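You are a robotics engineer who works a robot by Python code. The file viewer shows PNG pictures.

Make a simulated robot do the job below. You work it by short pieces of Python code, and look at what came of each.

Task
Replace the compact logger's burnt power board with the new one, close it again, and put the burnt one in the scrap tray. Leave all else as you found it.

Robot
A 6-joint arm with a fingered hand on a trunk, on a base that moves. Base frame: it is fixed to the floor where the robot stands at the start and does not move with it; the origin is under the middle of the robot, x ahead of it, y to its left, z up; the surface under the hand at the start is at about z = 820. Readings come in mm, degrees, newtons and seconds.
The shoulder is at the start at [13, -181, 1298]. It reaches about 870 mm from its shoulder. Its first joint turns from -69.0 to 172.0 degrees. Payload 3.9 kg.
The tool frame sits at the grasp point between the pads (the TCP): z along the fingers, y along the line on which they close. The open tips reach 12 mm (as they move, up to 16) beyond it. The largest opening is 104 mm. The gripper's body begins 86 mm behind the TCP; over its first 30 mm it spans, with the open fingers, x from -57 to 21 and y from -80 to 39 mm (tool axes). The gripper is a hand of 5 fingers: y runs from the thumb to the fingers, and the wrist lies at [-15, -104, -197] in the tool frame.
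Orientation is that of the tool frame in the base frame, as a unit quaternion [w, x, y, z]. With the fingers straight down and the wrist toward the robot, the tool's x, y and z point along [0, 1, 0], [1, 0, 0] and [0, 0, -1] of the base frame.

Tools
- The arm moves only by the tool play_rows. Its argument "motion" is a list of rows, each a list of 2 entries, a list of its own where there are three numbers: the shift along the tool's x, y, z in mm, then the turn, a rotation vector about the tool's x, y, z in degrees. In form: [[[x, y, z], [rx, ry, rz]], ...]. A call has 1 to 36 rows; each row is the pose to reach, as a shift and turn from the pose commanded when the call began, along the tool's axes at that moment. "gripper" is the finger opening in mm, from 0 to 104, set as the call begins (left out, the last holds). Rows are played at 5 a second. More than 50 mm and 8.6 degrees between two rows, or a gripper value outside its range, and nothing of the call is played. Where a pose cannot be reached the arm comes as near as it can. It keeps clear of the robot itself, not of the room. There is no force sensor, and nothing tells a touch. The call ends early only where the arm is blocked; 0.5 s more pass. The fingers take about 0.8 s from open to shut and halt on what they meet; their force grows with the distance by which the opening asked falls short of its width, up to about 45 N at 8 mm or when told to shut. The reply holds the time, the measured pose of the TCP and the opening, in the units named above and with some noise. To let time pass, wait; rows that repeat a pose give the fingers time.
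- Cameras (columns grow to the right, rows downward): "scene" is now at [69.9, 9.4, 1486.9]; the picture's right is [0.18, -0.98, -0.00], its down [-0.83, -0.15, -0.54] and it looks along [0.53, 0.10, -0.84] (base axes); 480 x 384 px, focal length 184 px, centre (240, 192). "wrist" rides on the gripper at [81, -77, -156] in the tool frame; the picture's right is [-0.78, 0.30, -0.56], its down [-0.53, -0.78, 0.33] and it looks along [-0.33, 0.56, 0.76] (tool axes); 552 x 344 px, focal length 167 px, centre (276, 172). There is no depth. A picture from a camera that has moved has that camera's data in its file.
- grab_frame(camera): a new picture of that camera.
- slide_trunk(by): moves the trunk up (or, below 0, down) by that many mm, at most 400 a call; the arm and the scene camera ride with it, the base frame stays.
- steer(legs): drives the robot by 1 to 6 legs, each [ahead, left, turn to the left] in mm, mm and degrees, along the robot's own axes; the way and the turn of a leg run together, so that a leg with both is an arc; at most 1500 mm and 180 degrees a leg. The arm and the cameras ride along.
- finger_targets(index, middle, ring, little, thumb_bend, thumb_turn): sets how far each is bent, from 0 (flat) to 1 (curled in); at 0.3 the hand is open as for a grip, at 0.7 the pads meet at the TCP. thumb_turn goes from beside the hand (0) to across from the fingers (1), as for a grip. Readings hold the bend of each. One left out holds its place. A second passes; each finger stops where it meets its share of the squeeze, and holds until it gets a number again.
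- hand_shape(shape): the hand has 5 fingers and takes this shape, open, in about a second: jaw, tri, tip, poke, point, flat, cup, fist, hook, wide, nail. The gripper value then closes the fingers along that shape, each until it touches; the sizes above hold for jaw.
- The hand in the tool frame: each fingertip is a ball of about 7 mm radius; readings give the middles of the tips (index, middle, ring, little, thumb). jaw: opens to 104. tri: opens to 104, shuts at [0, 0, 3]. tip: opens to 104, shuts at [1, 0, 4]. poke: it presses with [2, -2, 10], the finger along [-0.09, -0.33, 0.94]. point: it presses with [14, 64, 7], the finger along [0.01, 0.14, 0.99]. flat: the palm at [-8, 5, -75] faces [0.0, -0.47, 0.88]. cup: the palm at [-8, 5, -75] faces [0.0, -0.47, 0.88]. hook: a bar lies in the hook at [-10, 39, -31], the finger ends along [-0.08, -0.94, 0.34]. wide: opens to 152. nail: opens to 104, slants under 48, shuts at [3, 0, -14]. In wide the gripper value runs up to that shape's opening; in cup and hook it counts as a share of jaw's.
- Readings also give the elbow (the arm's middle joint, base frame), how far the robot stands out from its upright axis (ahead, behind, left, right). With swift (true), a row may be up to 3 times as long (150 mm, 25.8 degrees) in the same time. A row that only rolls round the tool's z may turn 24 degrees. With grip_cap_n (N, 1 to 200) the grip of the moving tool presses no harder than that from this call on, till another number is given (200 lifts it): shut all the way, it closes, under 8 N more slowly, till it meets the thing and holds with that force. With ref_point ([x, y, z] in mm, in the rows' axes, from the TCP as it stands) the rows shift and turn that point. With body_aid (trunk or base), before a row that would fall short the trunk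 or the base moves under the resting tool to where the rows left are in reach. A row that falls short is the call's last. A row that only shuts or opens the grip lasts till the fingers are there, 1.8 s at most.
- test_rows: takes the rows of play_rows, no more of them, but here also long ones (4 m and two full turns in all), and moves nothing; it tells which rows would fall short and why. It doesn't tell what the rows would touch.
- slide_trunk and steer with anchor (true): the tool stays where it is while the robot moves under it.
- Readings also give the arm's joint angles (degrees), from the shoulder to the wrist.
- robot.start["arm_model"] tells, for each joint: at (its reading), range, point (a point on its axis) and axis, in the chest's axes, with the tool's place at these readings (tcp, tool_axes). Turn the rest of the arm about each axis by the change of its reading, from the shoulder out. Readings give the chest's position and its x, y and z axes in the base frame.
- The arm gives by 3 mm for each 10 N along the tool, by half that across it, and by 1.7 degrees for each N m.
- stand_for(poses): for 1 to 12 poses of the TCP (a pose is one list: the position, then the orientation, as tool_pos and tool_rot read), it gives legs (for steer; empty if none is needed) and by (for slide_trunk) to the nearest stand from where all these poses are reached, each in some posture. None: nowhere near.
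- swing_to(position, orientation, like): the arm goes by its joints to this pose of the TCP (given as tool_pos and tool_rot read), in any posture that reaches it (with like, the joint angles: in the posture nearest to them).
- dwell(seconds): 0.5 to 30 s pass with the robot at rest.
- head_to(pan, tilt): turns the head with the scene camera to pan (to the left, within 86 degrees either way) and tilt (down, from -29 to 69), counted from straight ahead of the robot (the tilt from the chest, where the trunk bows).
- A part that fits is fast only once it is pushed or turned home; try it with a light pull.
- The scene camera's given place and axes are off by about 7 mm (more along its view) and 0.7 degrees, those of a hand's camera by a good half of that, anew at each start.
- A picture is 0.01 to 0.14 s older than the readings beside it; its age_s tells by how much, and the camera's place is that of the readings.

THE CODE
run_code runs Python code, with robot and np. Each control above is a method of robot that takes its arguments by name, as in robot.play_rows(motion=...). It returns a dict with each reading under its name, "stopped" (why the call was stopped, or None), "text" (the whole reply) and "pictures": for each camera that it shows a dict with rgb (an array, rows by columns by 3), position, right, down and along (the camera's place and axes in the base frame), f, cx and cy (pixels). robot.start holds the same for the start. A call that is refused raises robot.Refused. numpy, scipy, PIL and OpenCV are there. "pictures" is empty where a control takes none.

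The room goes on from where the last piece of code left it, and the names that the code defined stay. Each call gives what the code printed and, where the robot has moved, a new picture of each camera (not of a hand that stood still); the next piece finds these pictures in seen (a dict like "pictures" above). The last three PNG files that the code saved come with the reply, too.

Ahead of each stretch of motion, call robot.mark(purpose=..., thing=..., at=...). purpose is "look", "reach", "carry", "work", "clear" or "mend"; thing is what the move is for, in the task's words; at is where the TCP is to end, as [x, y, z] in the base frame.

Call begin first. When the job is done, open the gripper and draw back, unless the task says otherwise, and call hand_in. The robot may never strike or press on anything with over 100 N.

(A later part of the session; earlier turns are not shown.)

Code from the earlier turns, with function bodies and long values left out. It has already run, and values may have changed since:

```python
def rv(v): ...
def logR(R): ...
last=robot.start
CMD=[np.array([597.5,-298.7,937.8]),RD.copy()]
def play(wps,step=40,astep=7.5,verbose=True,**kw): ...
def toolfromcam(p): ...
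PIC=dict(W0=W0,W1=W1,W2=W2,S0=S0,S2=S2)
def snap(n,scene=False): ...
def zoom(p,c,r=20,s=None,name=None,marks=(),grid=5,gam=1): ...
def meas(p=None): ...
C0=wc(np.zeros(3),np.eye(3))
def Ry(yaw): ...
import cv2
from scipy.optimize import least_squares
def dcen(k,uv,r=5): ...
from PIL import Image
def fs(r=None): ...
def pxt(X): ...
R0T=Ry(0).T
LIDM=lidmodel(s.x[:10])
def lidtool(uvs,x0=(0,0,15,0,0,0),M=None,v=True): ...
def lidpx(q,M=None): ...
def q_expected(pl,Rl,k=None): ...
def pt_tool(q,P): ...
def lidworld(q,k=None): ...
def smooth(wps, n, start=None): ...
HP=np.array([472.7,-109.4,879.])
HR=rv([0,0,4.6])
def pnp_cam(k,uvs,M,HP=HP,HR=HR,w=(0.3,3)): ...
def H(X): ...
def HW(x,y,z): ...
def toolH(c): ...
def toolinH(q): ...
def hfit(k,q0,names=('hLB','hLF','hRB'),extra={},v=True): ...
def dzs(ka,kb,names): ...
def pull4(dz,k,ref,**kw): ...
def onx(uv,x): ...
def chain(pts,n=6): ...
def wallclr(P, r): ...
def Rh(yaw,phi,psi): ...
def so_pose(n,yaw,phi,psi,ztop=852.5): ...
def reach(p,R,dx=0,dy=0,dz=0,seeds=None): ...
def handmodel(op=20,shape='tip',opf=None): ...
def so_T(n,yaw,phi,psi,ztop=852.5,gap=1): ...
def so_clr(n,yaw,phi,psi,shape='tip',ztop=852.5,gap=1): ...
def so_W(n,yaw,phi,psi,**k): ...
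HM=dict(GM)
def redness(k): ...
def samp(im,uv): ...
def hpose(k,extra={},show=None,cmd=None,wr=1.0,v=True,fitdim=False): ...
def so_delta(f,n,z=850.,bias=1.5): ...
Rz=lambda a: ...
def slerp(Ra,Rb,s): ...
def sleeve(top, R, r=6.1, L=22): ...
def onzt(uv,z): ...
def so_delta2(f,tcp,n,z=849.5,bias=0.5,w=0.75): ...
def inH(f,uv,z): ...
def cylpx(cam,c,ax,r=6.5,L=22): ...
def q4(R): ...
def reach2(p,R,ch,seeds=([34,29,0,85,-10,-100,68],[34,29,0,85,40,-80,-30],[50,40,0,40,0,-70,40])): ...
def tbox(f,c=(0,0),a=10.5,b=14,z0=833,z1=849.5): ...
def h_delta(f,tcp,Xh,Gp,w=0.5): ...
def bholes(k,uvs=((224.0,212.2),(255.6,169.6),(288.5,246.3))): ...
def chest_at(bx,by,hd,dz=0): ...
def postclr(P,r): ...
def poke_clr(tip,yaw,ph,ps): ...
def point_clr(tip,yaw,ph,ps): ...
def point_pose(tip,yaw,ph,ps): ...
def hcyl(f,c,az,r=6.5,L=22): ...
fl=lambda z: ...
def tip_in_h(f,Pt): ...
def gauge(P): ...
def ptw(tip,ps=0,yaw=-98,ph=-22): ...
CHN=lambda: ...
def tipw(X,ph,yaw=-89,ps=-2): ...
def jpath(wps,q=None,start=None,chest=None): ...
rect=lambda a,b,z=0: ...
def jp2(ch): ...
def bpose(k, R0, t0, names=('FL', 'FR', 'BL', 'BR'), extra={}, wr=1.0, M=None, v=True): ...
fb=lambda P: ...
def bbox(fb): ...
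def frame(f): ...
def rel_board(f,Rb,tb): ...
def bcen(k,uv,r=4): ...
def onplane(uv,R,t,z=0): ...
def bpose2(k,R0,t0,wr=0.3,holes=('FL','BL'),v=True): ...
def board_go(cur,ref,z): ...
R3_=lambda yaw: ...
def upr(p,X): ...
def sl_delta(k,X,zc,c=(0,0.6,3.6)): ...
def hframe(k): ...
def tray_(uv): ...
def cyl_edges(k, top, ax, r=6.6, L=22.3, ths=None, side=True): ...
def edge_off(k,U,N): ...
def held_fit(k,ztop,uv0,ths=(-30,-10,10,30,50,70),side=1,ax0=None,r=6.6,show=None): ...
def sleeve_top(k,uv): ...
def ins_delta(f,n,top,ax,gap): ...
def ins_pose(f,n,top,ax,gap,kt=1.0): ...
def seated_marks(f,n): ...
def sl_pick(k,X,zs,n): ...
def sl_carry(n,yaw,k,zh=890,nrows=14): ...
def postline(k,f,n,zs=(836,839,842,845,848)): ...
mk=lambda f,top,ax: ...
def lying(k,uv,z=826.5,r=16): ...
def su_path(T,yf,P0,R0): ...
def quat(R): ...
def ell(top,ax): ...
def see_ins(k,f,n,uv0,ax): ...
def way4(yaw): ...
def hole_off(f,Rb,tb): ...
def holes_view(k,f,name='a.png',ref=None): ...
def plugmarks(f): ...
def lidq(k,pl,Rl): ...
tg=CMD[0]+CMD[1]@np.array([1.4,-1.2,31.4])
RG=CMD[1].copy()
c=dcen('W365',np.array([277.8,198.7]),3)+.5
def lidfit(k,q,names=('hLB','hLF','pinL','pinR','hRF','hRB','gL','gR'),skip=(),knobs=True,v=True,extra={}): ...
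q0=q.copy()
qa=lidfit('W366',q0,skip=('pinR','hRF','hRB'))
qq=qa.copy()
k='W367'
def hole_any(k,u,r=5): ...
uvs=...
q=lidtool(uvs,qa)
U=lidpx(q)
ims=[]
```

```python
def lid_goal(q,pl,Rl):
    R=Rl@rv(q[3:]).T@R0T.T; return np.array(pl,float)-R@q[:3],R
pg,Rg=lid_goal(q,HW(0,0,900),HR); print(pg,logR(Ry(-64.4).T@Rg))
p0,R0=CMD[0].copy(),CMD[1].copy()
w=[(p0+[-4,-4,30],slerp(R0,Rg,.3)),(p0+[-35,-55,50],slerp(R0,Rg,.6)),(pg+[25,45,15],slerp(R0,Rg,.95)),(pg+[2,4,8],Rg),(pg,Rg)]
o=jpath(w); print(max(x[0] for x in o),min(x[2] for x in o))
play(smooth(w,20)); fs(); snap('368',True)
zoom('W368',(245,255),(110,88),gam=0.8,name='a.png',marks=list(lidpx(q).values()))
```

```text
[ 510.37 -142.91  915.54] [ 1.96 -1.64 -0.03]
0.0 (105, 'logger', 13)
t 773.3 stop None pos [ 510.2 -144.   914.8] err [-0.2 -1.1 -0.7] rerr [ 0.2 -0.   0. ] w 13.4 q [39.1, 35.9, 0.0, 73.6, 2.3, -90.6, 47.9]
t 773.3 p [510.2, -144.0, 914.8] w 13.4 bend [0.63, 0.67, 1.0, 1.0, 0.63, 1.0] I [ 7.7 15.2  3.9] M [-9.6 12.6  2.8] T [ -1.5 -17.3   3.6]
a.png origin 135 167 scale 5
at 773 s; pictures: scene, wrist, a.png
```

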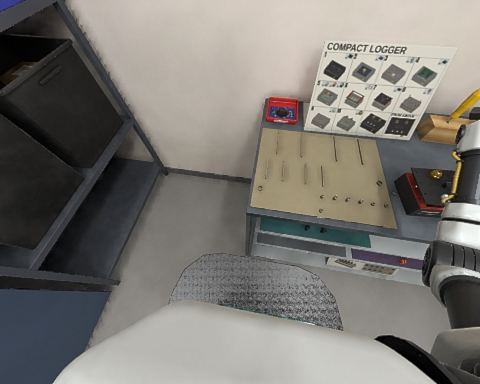

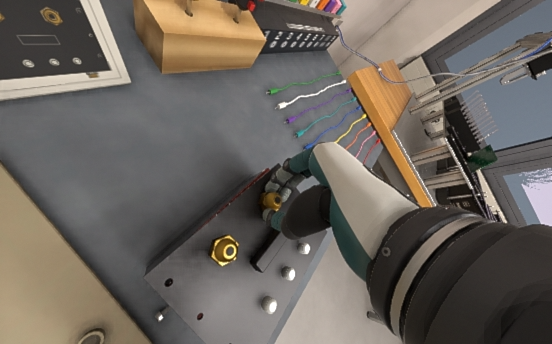

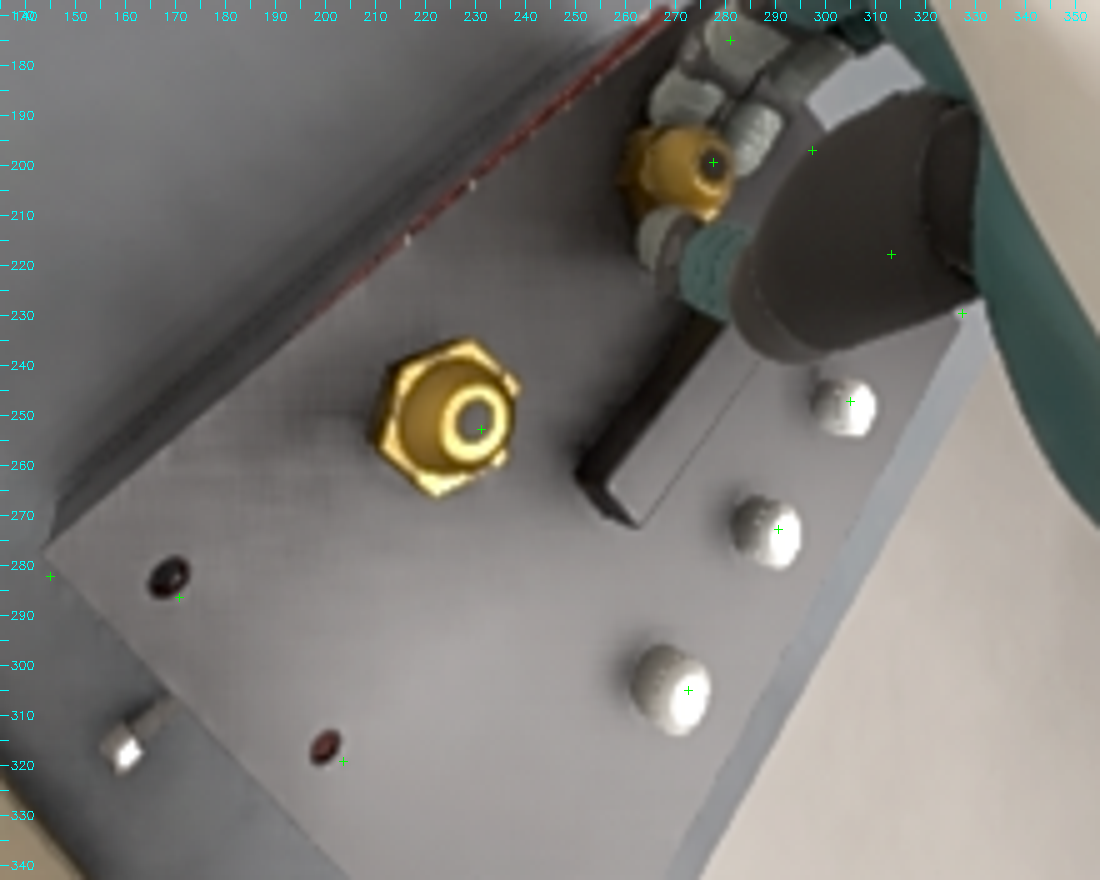

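```python
def hf(k):
    pt,Rt=toolfromcam(PIC[k]); return frame(hpose(k,cmd=(pt,Rt),v=False)[1])
REFS={k:hf(k) for k in ('W330','W327','W354','W363','W343','W350','W353','W359','W347','W322')}
def gray(k):
    g=PIC[k]['rgb'].astype('f4').mean(2); return cv2.GaussianBlur(g,(0,0),0.6)
GR={k:gray(k) for k in REFS}
def prj(F,P): return pxt(np.atleast_2d(P)@F[0].T+F[1])
def ray(F,uv):
    d=C0['along']+(uv[0]-276)/C0['f']*C0['right']+(uv[1]-172)/C0['f']*C0['down']; return F[0].T@(C0['position']-F[1]),F[0].T@d
HANDP=np.array([(255,150),(320,135),(420,195),(552,200),(552,344),(360,344),(325,245),(255,262)],'f4')
def inhand(u): return cv2.pointPolygonTest(HANDP,(float(u[0]),float(u[1])),True)>-6
def ncc(a,b):
    a=a-a.mean(-1,keepdims=True); b=b-b.mean(-1,keepdims=True); return (a*b).sum(-1)/np.sqrt((a*a).sum(-1)*(b*b).sum(-1)+1e-6)
PG=np.mgrid[-5:5.1:1,-5:5.1:1].reshape(2,-1).T
def locate(k,F0,poly,show=None,v=True):
    g=gray(k); m=np.full(g.shape,255,'u1'); cv2.fillPoly(m,[HANDP.astype('i4')],0); cv2.fillPoly(m,[np.array(poly,'i4')],0); m=cv2.erode(m,np.ones((13,13),'u1')); m[:7]=m[-7:]=0; m[:,:7]=m[:,-7:]=0
    pts=cv2.goodFeaturesToTrack(g,150,0.01,7,mask=m)[:,0]+.5; obs=[]
    for u in pts:
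        o,d=ray(F0,u)
        if d[2]>-0.25: continue
        X=o+d*(-59-o[2])/d[2]
        if not(-140<X[0]<340 and -330<X[1]<330): continue
        a=samp(g,u+PG); D=np.array([ray(F0,x)[1] for x in u+PG]); best=None
        for z in (-58,-50,-35,-15,5):
            Pp=o+D*((z-o[2])/D[:,2])[:,None]; sc=[];mm={}
            for r,F in REFS.items():
                U=prj(F,Pp); c=U[len(U)//2]
                if not(8<c[0]<544 and 8<c[1]<336) or inhand(c): continue
                S=np.mgrid[-3:3.1:1,-3:3.1:1].reshape(2,-1).T; n=ncc(samp(GR[r],U[None]+S[:,None]),a[None]); s0=S[n.argmax()]
                mm[r]=(U,s0,n.max()); sc.append(n.max()-0.01*np.abs(s0).sum())
            if len(sc)>=3 and (best is None or np.mean(sc)>best[0]): best=(np.mean(sc),z,mm,Pp[len(Pp)//2])
        if best is None: continue
        ob={}
        for r,(U,s0,n) in best[2].items():
            if n<0.85: continue
            S=s0+np.mgrid[-.7:.71:.1,-.7:.71:.1].reshape(2,-1).T; nn=ncc(samp(GR[r],U[None]+S[:,None]),a[None])
            if nn.max()>0.93: ob[r]=U[len(U)//2]+S[nn.argmax()]
        if len(ob)>=4:
            s=least_squares(lambda X:np.concatenate([prj(REFS[r],X)[0]-w for r,w in ob.items()]),best[3],loss='soft_l1',f_scale=.3)
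            if np.sqrt((s.fun**2).mean())<0.6: obs.append((u,s.x,ob))
    P=np.array([o[1] for o in obs]); U=np.array([o[0] for o in obs]); piv=-F0[0].T@F0[1]
    mk=lambda x:(F0[0]@rv(x[3:]),F0[0]@x[:3]-F0[0]@rv(x[3:])@piv)
    s=least_squares(lambda x:np.r_[(prj(mk(x),P)-U).ravel(),x[3:]*1.0],np.zeros(6),loss='cauchy',f_scale=.3); F=mk(s.x)
    if v: print(k,len(P),'TCP in housing',np.round(-F[0].T@F[1]+[0,0,879],2),'guess',np.round(piv+[0,0,879],1),'rot',s.x[3:].round(2),'med res',np.median(np.abs(s.fun[:-3])).round(2))
    if show: zoom(k,(276,172),(276,172),s=2,name=show,marks=list(U),grid=0)
    return F
def Fcmd(cmd=None):
    p,R=cmd or CMD; return R.T@HR,R.T@(HP-p-[0,0,2.2])
LP=[(130,275),(275,155),(335,200),(335,240),(275,344),(200,344)]
F=locate('W368',Fcmd(),LP,show='a.png')
pt,Rt=toolfromcam(PIC['W360']); Ft=locate('W360',Fcmd((pt,Rt)),[(170,265),(262,115),(330,170),(310,320)]); print(hpose('W360',cmd=(pt,Rt))[0])
```

```text
W368 7 TCP in housing [ 34.87 -37.47 917.98] guess [ 34.9 -36.4 917.7] rot [-0.21  0.02  0.21] med res 0.04
a.png origin 0 0 scale 2
W360 10 TCP in housing [  5.68  -0.29 883.83] guess [  4.3   0.3 884. ] rot [-0.08  0.07  0.18] med res 0.05
W360 TCP in housing [  5.9  -0.3 884.1] cmd [  4.3   0.3 881.8] rot [-0.3 -0.   0.2] med res 0.13 111 ['hLB', 'hLF', 'hRB'] 
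[  5.87  -0.35 884.08]
at 773 s; pictures: a.png
```

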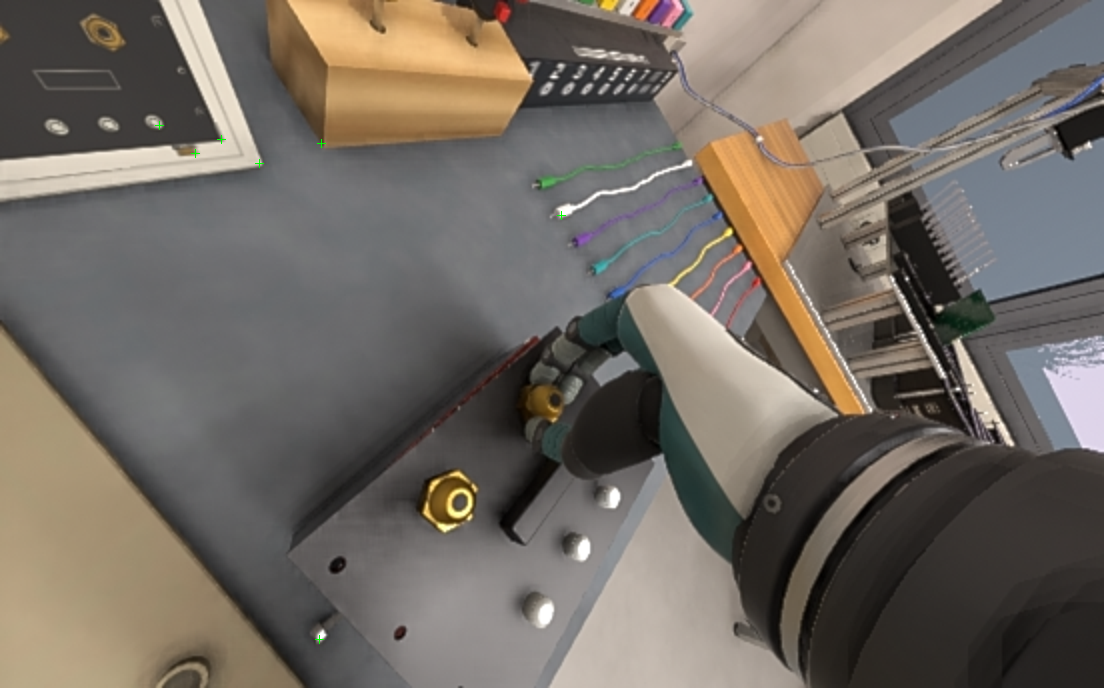

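```python
def lidpts(k,q,man={},names=('hLB','pinL','hLF')):
    U=lidpx(q); uvs={}
    for n in names:
        u=man.get(n,U[n])
        if u[1]<337: uvs[n]=hole_any(k,hole_any(k,u,6),6 if n[0]=='h' else 5)
    for n in ('gL','gR'): uvs[n]=dcen(k,np.array(man.get(n,U[n]))-.5,3)+.5
    im=PIC[k]['rgb'].astype('f4').mean(2)
    for n in ('kL','kM','kR'):
        c=np.array(man.get(n,U[n]),float); g=np.mgrid[-13:13.1:.5,-13:13.1:.5].reshape(2,-1).T; rr=np.hypot(*g.T); R_={'kL':10.5,'kM':9,'kR':8}[n]
        for j in range(3):
            vv=samp(im,c+g); A=np.c_[g,np.ones(len(g))]; m=(rr>R_)&(rr<R_+2); bg=A@np.linalg.lstsq(A[m],vv[m],rcond=None)[0]
            w=(np.abs(vv-bg)>16)&(rr<R_); M=cv2.moments(cv2.convexHull(g[w].astype('f4'))); c=c+[M['m10']/M['m00'],M['m01']/M['m00']]
        uvs[n]=c
    if 'cLB' in man: uvs['cLB']=np.array(man['cLB'])
    P=np.array([LIDM[n] for n in uvs],float); UU=np.array(list(uvs.values()),float); wt=np.array([0.5 if n[0] in 'kc' else 1 for n in uvs])[:,None]
    s=least_squares(lambda x:((pxt((P@rv(x[3:]).T)@R0T.T+x[:3])-UU)*wt).ravel(),q,loss='soft_l1',f_scale=.3); q=s.x; U=lidpx(q)
    print(k,'in tool',np.round(q[:3],1),'rot',np.round(q[3:],1),'gland',pt_tool(q,(36.1,-36.2,0)).round(1),{n:round(float(np.linalg.norm(U[n]-uvs[n])),1) for n in uvs}); return q
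def lid_rel(F,q):
    Rl=F[0].T@R0T@rv(q[3:]); pl=F[0].T@(q[:3]-F[1])
    print('lid in housing',np.round(pl+[0,0,879],1),'rot',logR(Rl).round(2),{n:np.round(pl+Rl@np.array(LIDM[n],float)-np.r_[LIDM[n][:2],-879],1).tolist() for n in ('pinL','pinR','cLF','cRB')}); return pl,Rl
def lid_move(F,q,z,kt=1.0,dxy=(0,0)):
    pl,Rl=lid_rel(F,q); w=-logR(Rl)*[kt,kt,1]; Rn=HR@rv(w)@HR.T@CMD[1]
    return CMD[0]+CMD[1]@q[:3]+HR@(np.array([dxy[0],dxy[1],z-879])-pl)-Rn@q[:3],Rn
q=lidpts('W368',q,{'hLB':(168.8,282.3),'pinL':(200,316.3),'gL':(229.8,251.3),'kL':(269.2,304.8),'kM':(288.3,273.5),'kR':(303.8,248.3),'cLB':(143.5,277.5)}); lid_rel(F,q)
def hmarks(F):
    rect=lambda a,b,z:np.array([(a,b,z),(a,-b,z),(-a,-b,z),(-a,b,z),(a,b,z)],float)
    return [prj(F,rect(65.4,90.2,0))]+[prj(F,np.array(HM[n],float))[0] for n in ('hLB','pinL','hLF')]
zoom('W368',(205,255),(70,88),gam=0.8,name='a.png',marks=hmarks(F))
```

```text
W368 in tool [-17.8 -46.2  19.8] rot [ 0.7 -4.  67.4] gland [ 1.6  1.  16.6] {'hLB': 0.1, 'pinL': 0.2, 'gL': 0.2, 'gR': 0.2, 'kL': 1.0, 'kM': 0.2, 'kR': 0.6, 'cLB': 0.1}
lid in housing [  1.1  -0.1 900.4] rot [-0.16 -1.24 -1.75] {'pinL': [3.6, -0.4, 900.4], 'pinR': [-1.3, -0.3, 900.8], 'cLF': [3.9, 1.8, 898.8], 'cRB': [-1.6, -2.1, 902.1]}
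a.png origin 135 167 scale 5
at 773 s; pictures: a.png
```

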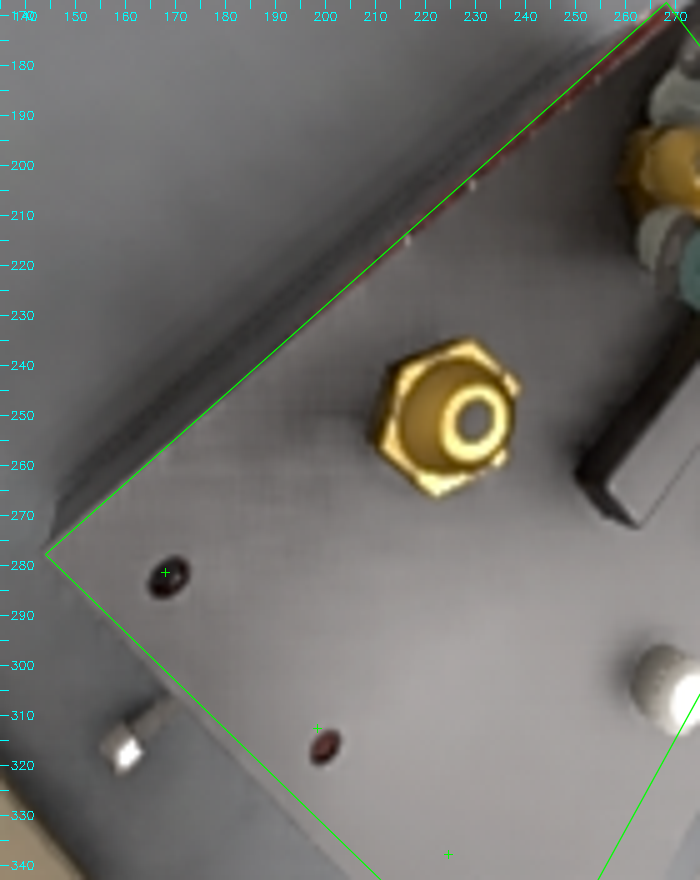

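```python
pg,Rg=lid_move(F,q,890.3)
play(smooth([(pg+[0,0,4],Rg),(pg,Rg)],5)); fs(); snap('369')
F=locate('W369',Fcmd(),LP); q=lidpts('W369',q); lid_rel(F,q)
def lidview(k,F,q):
    U=lidpx(q); return np.hstack([zoom(k,U[n],(9,9),s=22,gam=0.8,marks=[prj(F,np.array(HM[n],float))[0]]) for n in ('hLB','pinL')]+[zoom(k,(215,215),(18,18),s=11,gam=0.7,marks=hmarks(F))])
Image.fromarray(lidview('W369',F,q)).save('a.png')
```

```text
lid in housing [  1.1  -0.1 900.4] rot [-0.16 -1.24 -1.75] {'pinL': [3.6, -0.4, 900.4], 'pinR': [-1.3, -0.3, 900.8], 'cLF': [3.9, 1.8, 898.8], 'cRB': [-1.6, -2.1, 902.1]}
t 774.7 stop None pos [ 511.1 -140.6  903.8] err [ 0.5  1.1 -0.8] rerr [ 0.1 -0.   0.1] w 12.7 q [39.1, 35.1, 0.0, 72.2, 1.9, -89.5, 45.8]
t 774.7 p [511.1, -140.6, 903.8] w 12.7 bend [0.63, 0.66, 1.0, 1.0, 0.63, 1.0] I [ 7.7 15.2  3.9] M [-8.7 12.2  3.6] T [ -1.5 -17.3   3.6]
W369 10 TCP in housing [ 35.23 -35.09 906.21] guess [ 35.2 -35.3 906.8] rot [-0.07  0.02  0.13] med res 0.13
W369 in tool [-17.2 -46.3  19.9] rot [ 1.  -4.9 67.2] gland [ 2.   0.9 16. ] {'hLB': 0.1, 'pinL': 0.4, 'gL': 0.2, 'gR': 0.1, 'kL': 1.0, 'kM': 0.4, 'kR': 0.4}
lid in housing [  0.4   1.5 889.3] rot [-0.41 -0.86 -0.16] {'pinL': [0.7, 1.5, 888.8], 'pinR': [0.2, 1.5, 890.0], 'cLF': [0.7, 1.7, 887.7], 'cRB': [0.2, 1.3, 890.9]}
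at 775 s; pictures: scene, wrist, a.png
```

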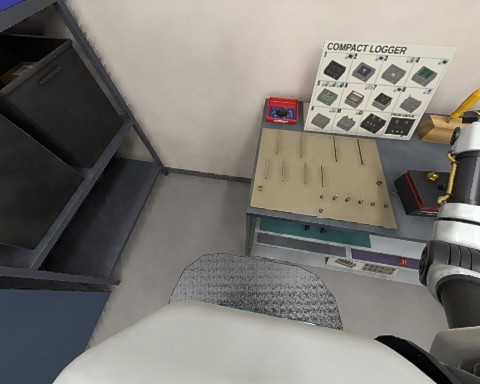

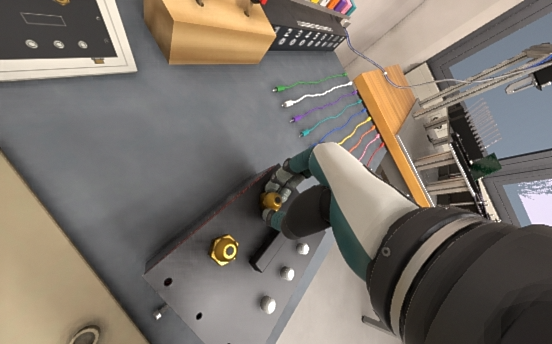

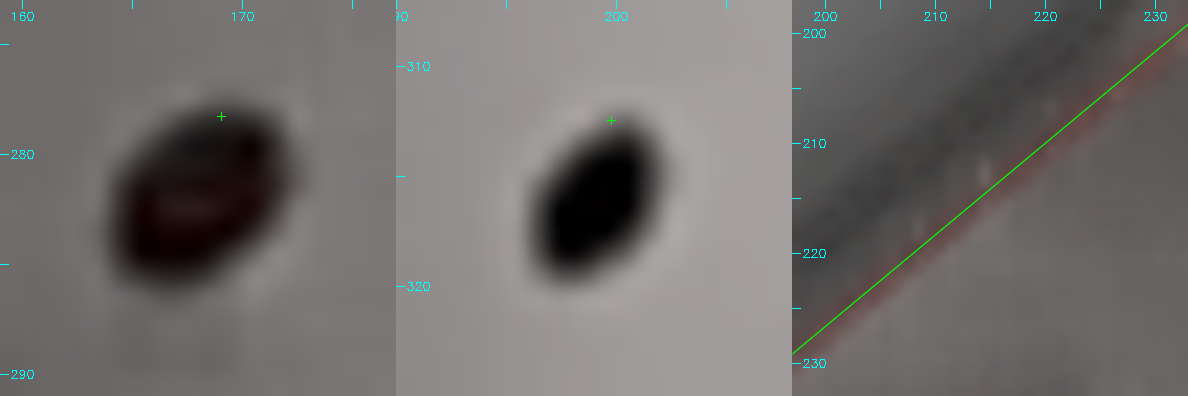

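```python
pg,Rg=lid_move(F,q,887.6,kt=0.8)
play([(pg+[0,0,1.5],Rg),(pg,Rg)]); fs(); snap('370')
F=locate('W370',Fcmd(),LP); q=lidpts('W370',q); lid_rel(F,q)
Image.fromarray(lidview('W370',F,q)).save('a.png')
```

```text
lid in housing [  0.4   1.5 889.3] rot [-0.41 -0.86 -0.16] {'pinL': [0.7, 1.5, 888.8], 'pinR': [0.2, 1.5, 890.0], 'cLF': [0.7, 1.7, 887.7], 'cRB': [0.2, 1.3, 890.9]}
t 775.4 stop None pos [ 512.  -142.7  903.3] err [1.4 0.5 1.1] rerr [ 0.  -0.1 -0.2] w 12.7 q [39.7, 35.1, 0.0, 71.0, 1.8, -89.3, 45.3]
t 775.4 p [512.0, -142.7, 903.3] w 12.7 bend [0.63, 0.66, 1.0, 1.0, 0.63, 1.0] I [ 7.7 15.2  3.9] M [-8.7 12.2  3.6] T [ -1.5 -17.3   3.6]
W370 12 TCP in housing [ 36.13 -37.17 905.59] guess [ 35.1 -36.8 904.4] rot [-0.03  0.11  0.28] med res 0.07
W370 in tool [-17.  -46.3  20. ] rot [ 1.2 -5.  67. ] gland [ 2.   1.  16.1] {'hLB': 0.2, 'pinL': 0.4, 'gL': 0.1, 'gR': 0.1, 'kL': 0.9, 'kM': 0.3, 'kR': 0.4}
lid in housing [  1.3  -0.5 889.1] rot [ 0.04 -0.5  -0.29] {'pinL': [1.7, -0.5, 889.2], 'pinR': [0.8, -0.5, 889.1], 'cLF': [1.7, -0.1, 888.6], 'cRB': [0.8, -0.8, 889.6]}
at 775 s; pictures: scene, wrist, a.png
```

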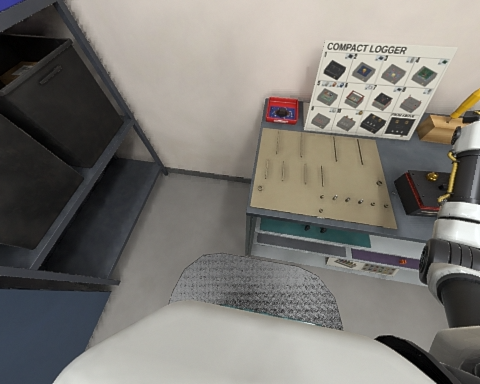

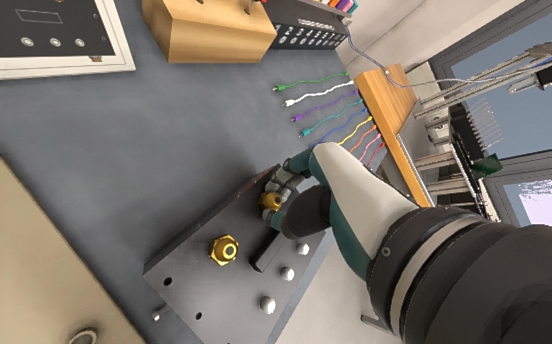

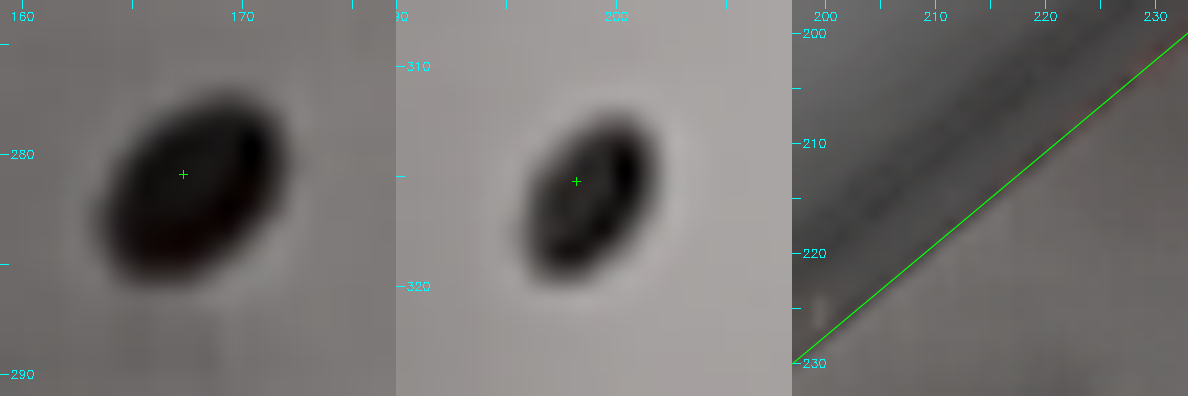

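```python
pg,Rg=lid_move(F,q,887.6,kt=0.5); pg=CMD[0]+(pg-CMD[0])*[0.7,0.7,1]
play([(pg+[0,0,0.8],Rg),(pg,Rg)]); fs(); snap('371')
F=locate('W371',Fcmd(),LP); q=lidpts('W371',q); lid_rel(F,q)
Image.fromarray(lidview('W371',F,q)).save('a.png')
```

```text
lid in housing [  1.3  -0.5 889.1] rot [ 0.04 -0.5  -0.29] {'pinL': [1.7, -0.5, 889.2], 'pinR': [0.8, -0.5, 889.1], 'cLF': [1.7, -0.1, 888.6], 'cRB': [0.8, -0.8, 889.6]}
t 776.0 stop None pos [ 509.7 -142.   902.2] err [-0.2  0.8  1.6] rerr [-0.1  0.1  0.1] w 12.7 q [39.3, 35.0, 0.0, 71.3, 1.7, -89.3, 44.8]
t 776.0 p [509.7, -142.0, 902.2] w 12.7 bend [0.63, 0.66, 1.0, 1.0, 0.63, 1.0] I [ 7.7 15.2  3.9] M [-8.7 12.2  3.6] T [ -1.5 -17.3   3.6]
W371 11 TCP in housing [ 35.15 -36.55 903.79] guess [ 34.4 -36.3 902.8] rot [ 0.02 -0.07  0.05] med res 0.11
W371 in tool [-17.1 -46.3  20. ] rot [ 0.4 -4.7 67.2] gland [ 2.1  0.9 16.2] {'hLB': 0.3, 'pinL': 0.4, 'gL': 0.9, 'gR': 0.3, 'kL': 1.1, 'kM': 0.6, 'kR': 0.3}
lid in housing [ -0.2  -0.2 887.5] rot [-0.53  0.67  0.41] {'pinL': [-0.8, -0.1, 886.7], 'pinR': [0.3, -0.1, 888.2], 'cLF': [-0.9, -0.6, 887.4], 'cRB': [0.4, 0.3, 887.6]}
at 776 s; pictures: scene, wrist, a.png
```

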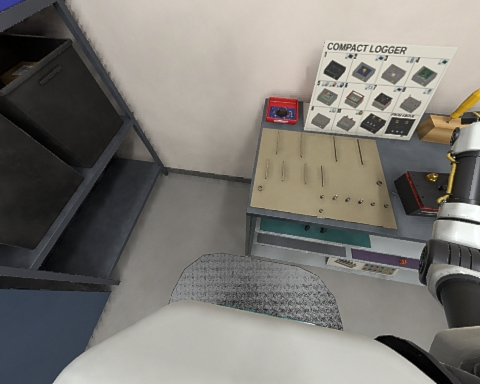

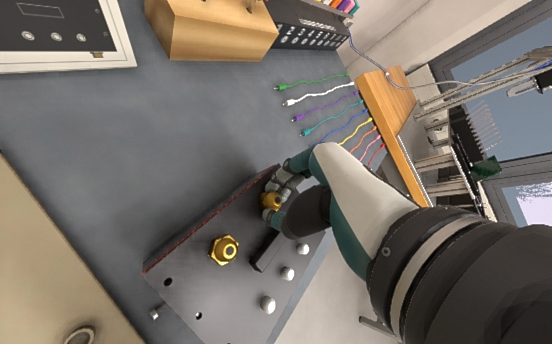

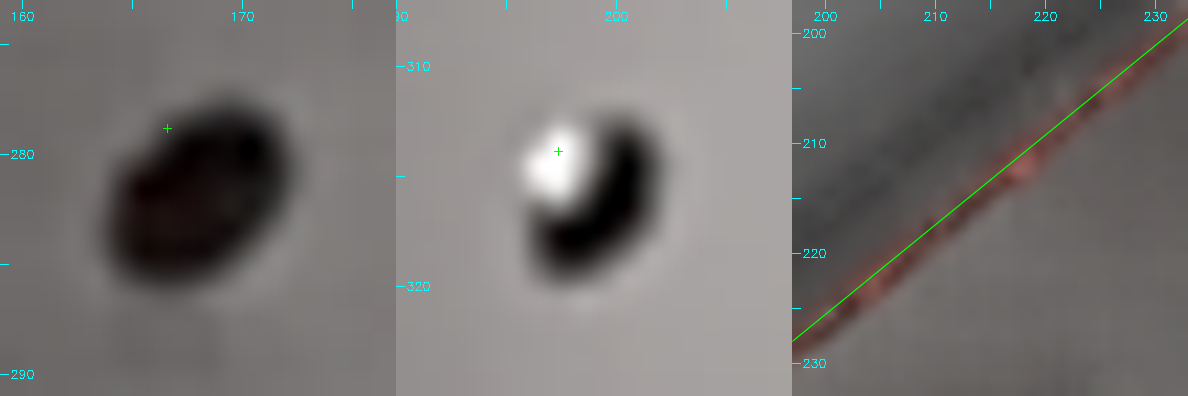

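```python
Rg=Rz(-0.2)@CMD[1]; pg=CMD[0]+HR@np.array([0.1,0.1,0])
play([(pg+[0,0,-z],Rg) for z in (1.2,2.8,4.5,6)]); fs(); snap('372')
F=locate('W372',Fcmd(),LP); q=lidpts('W372',q); lid_rel(F,q)
Image.fromarray(lidview('W372',F,q)).save('a.png')
```

```text
t 777.2 stop None pos [ 509.5 -143.1  895.7] err [-0.5 -0.4  1.1] rerr [-0.1  0.3  0.1] w 9.6 q [39.4, 34.8, 0.0, 70.3, 1.5, -88.6, 44.9]
t 777.2 p [509.5, -143.1, 895.7] w 9.6 bend [0.65, 0.68, 1.0, 1.0, 0.65, 1.0] I [ 7.5 12.   5. ] M [-7.4 11.3  2.3] T [  0.1 -13.8   2.5]
W372 15 TCP in housing [ 33.97 -36.57 899.25] guess [ 34.5 -36.2 896.8] rot [ 0.03 -0.05 -0.01] med res 0.09
W372 in tool [-15.3 -46.   20.9] rot [ 1.8 -5.5 67.3] gland [ 3.9  1.2 16.6] {'hLB': 0.2, 'pinL': 0.2, 'gL': 0.3, 'gR': 0.2, 'kL': 1.1, 'kM': 0.3, 'kR': 0.5}
lid in housing [  0.4   0.3 882. ] rot [ 0.17 -0.77  0.39] {'pinL': [-0.1, 0.3, 882.3], 'pinR': [0.9, 0.3, 881.9], 'cLF': [-0.2, -0.2, 881.4], 'cRB': [1.0, 0.7, 882.6]}
at 777 s; pictures: scene, wrist, a.png
```

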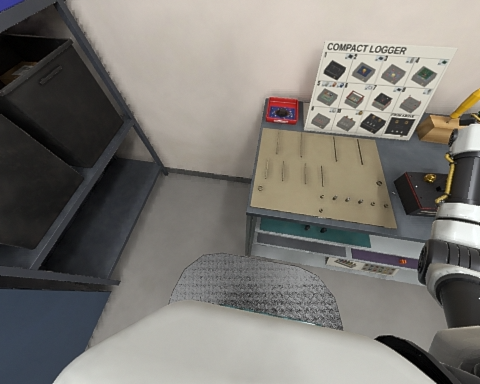

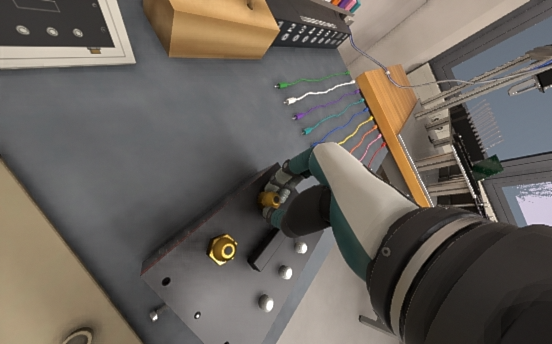

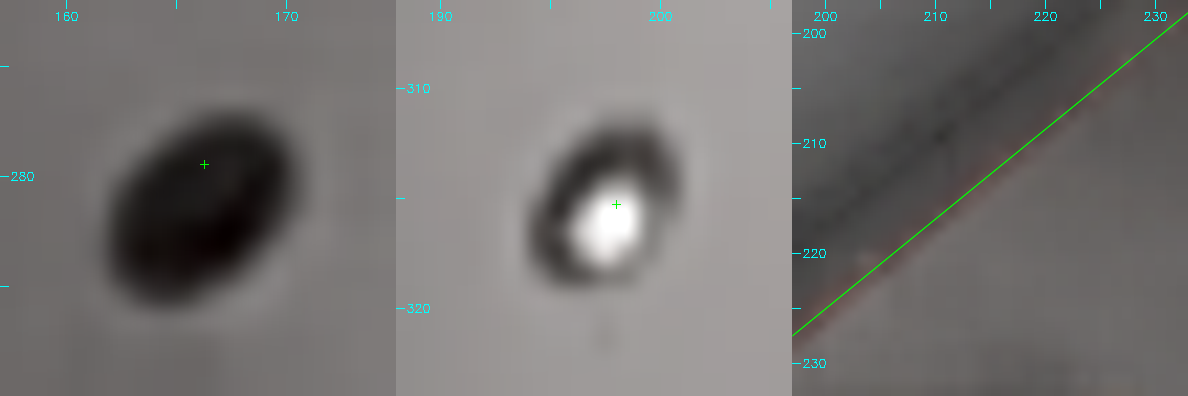

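```python
ims=[]
for kk in ('W371','W372'):
    im=zoom(kk,(274,198),(26,26),s=13,gam=0.7); cv2.putText(im,kk,(560,660),0,.7,(255,255,0),2); ims.append(im)
Image.fromarray(np.hstack(ims)).save('a.png'); print(last['text'])
snap('372s',True); zoom('S372s',(425,195),(34,28),gam=0.7,name='b.png')
```

```text
clock: 777.2
tool_pos: [509.5, -143.1, 895.7]
tool_rot: [-0.02, 0.97, 0.239, -0.039]
width: 9.6
shape: tri
bend: [0.65, 0.68, 1.0, 1.0, 0.65, 1.0]
fingertips: [[7.5, 12.0, 5.0], [-7.4, 11.3, 2.3], [-24.3, -4.3, -65.1], [-37.6, -5.2, -70.9], [0.1, -13.8, 2.5]]
joint angles: [39.4, 34.8, 0.0, 70.3, 1.5, -88.6, 44.9]
elbow: [198.5, 69.6, 1000.5]
joints allow a turn about the tool's z of: [50.0, -90.0]
trunk travel left (down, up): [-309.0, 148.0]
robot x, y, heading: [-15.6, 434.5, -0.0]
stands out: [566.0, 311.0, 290.0, 635.0]
chest position: [-25.7, 434.3, 1204.3]
chest axes: [[0.9982, 0.0011, -0.0597], [-0.0009, 1.0, 0.0035], [0.0597, -0.0034, 0.9982]]
head pan, tilt: [10.1, 56.9]
b.png origin 391 167 scale 17
at 777 s; pictures: a.png, b.png
```

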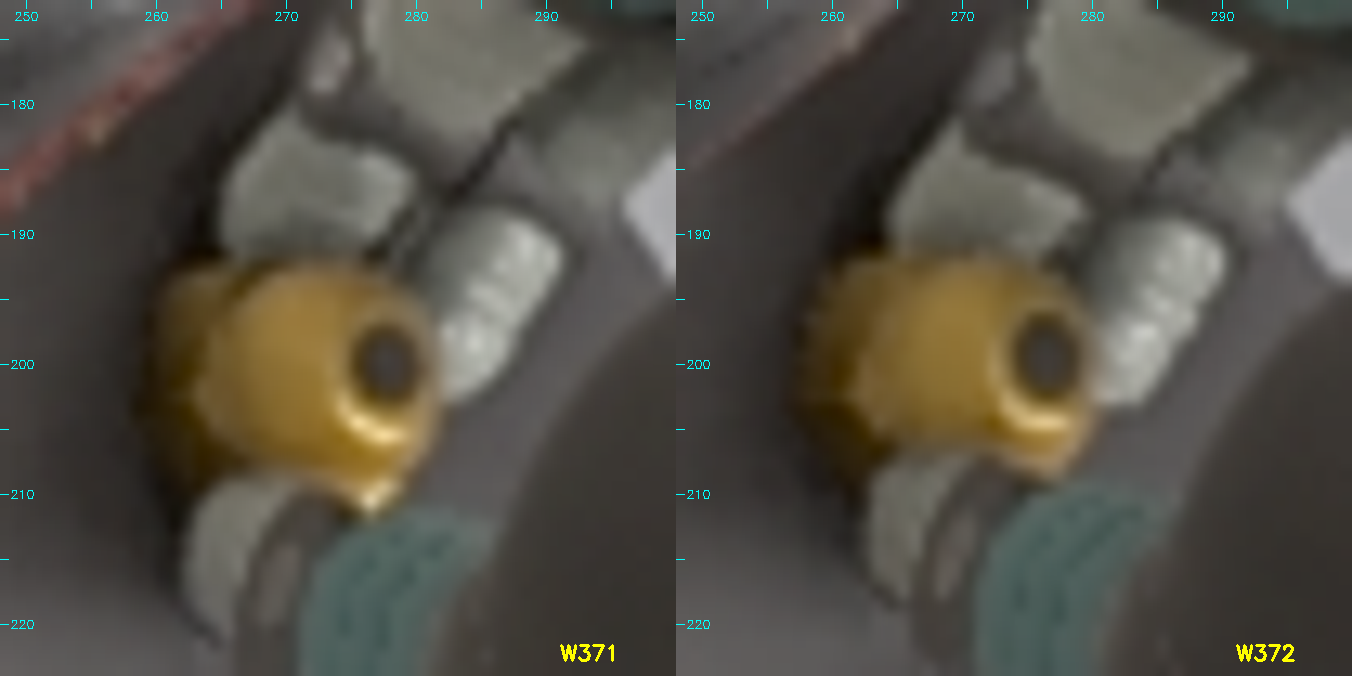

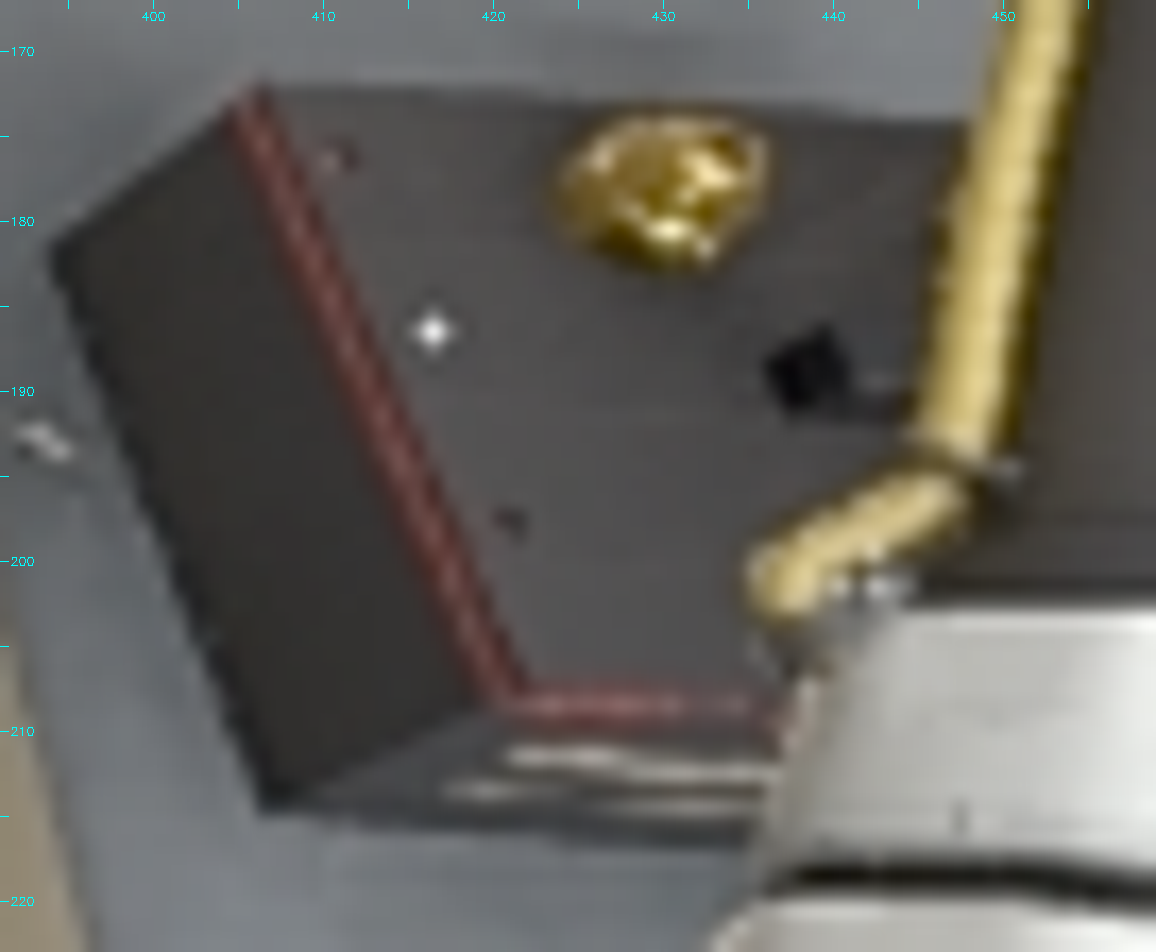

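```python
p0=CMD[0].copy(); Rg=CMD[1].copy(); robot.mark(purpose='work',thing='lid',at=[float(p0[0]),float(p0[1]),float(p0[2]-6)])
play([(p0+[0,0,-z],Rg) for z in (2,4,6)],gripper=0,grip_cap_n=10); fs(); snap('373')
F=locate('W373',Fcmd(meas()),LP); q=lidpts('W373',q); lid_rel(F,q)
Image.fromarray(np.vstack([lidview('W373',F,q),np.hstack([zoom('W373',(274,198),(27,18),s=22,gam=0.7)])])).save('a.png')
```

```text
t 778.3 stop None pos [ 508.4 -144.1  896.5] err [-1.6 -1.4  7.9] rerr [-0.2  0.1 -0.2] w 9.2 q [39.6, 34.8, 0.0, 69.5, 1.3, -88.1, 45.0]
t 778.3 p [508.4, -144.1, 896.5] w 9.2 bend [0.66, 0.71, 1.0, 1.0, 0.65, 1.0] I [ 9.6 12.3  4.9] M [-9.5  6.5  0.7] T [ -1.4 -15.6   2.5]
W373 13 TCP in housing [ 33.39 -38.4  898.63] guess [ 33.  -38.1 898.8] rot [-0.07  0.03  0.07] med res 0.11
W373 in tool [-14.  -47.4  20.1] rot [ 1.2 -5.3 67.5] gland [ 5.3 -0.2 16. ] {'hLB': 0.1, 'pinL': 0.4, 'gL': 1.5, 'gR': 0.5, 'kL': 1.3, 'kM': 0.4, 'kR': 0.2}
lid in housing [  0.7   0.4 882.1] rot [-0.19 -0.38  0.29] {'pinL': [0.3, 0.4, 881.8], 'pinR': [1.1, 0.4, 882.4], 'cLF': [0.2, 0.0, 881.3], 'cRB': [1.1, 0.7, 882.8]}
at 778 s; pictures: scene, wrist, a.png
```

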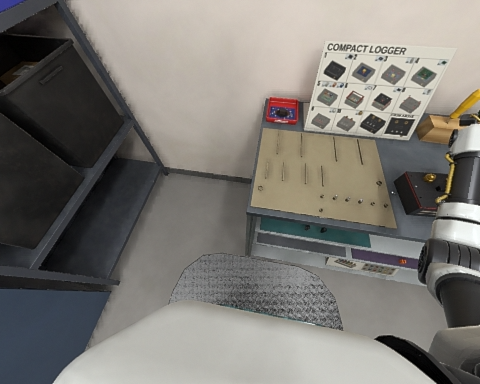

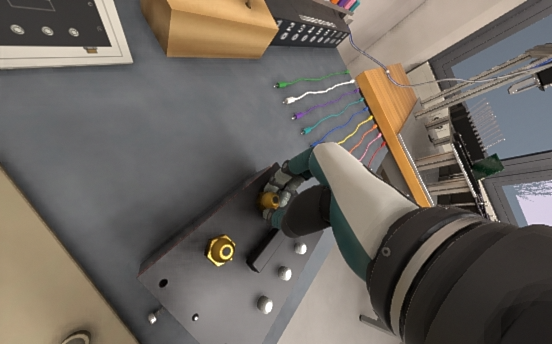

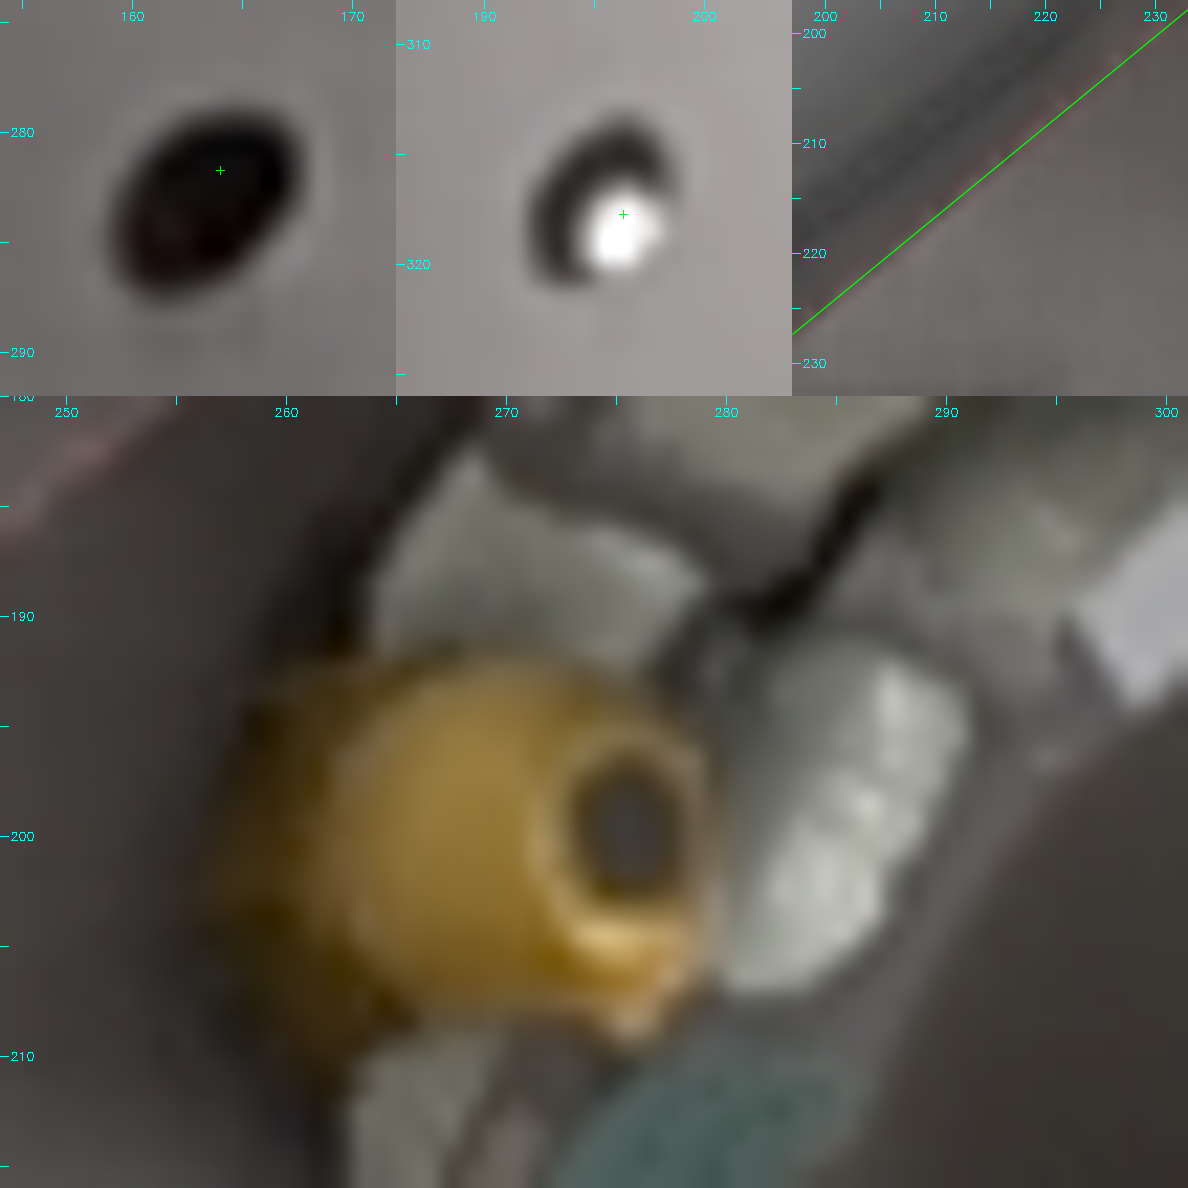

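```python
p1=np.r_[p0[:2]+[-1,-0.8],899.8]
play([(np.r_[p1[:2],z],Rg) for z in (893,897,899.8)]); fs(); snap('374')
F=locate('W374',Fcmd(meas()),LP); q=lidpts('W374',q); lid_rel(F,q)
Image.fromarray(np.vstack([lidview('W374',F,q),np.hstack([zoom('W374',(274,198),(27,18),s=22,gam=0.7)])])).save('a.png')
```

```text
t 779.3 stop None pos [ 508.6 -143.7  900.7] err [-0.4 -0.2  0.9] rerr [ 0.2  0.4 -0. ] w 8.7 q [39.9, 35.0, 0.0, 70.2, 1.9, -89.4, 44.6]
t 779.3 p [508.6, -143.7, 900.7] w 8.7 bend [0.65, 0.7, 1.0, 1.0, 0.66, 1.0] I [ 9.6 12.3  4.9] M [-8.8  6.9  2.6] T [ -2.9 -10.8   1.5]
W374 12 TCP in housing [ 33.59 -38.   902.92] guess [ 32.6 -37.3 903. ] rot [-0.11 -0.02  0.13] med res 0.09
W374 in tool [-13.6 -46.5  24.7] rot [ 1.8 -5.3 67.2] gland [ 5.5  0.7 20.6] {'hLB': 0.2, 'pinL': 0.2, 'gL': 0.8, 'gR': 0.3, 'kL': 1.2, 'kM': 0.4, 'kR': 0.4}
lid in housing [  1.    0.4 882.3] rot [ 0.69 -0.21  0.1 ] {'pinL': [0.9, 0.4, 883.3], 'pinR': [1.2, 0.4, 881.3], 'cLF': [0.9, 0.3, 883.1], 'cRB': [1.2, 0.5, 881.5]}
at 779 s; pictures: scene, wrist, a.png
```

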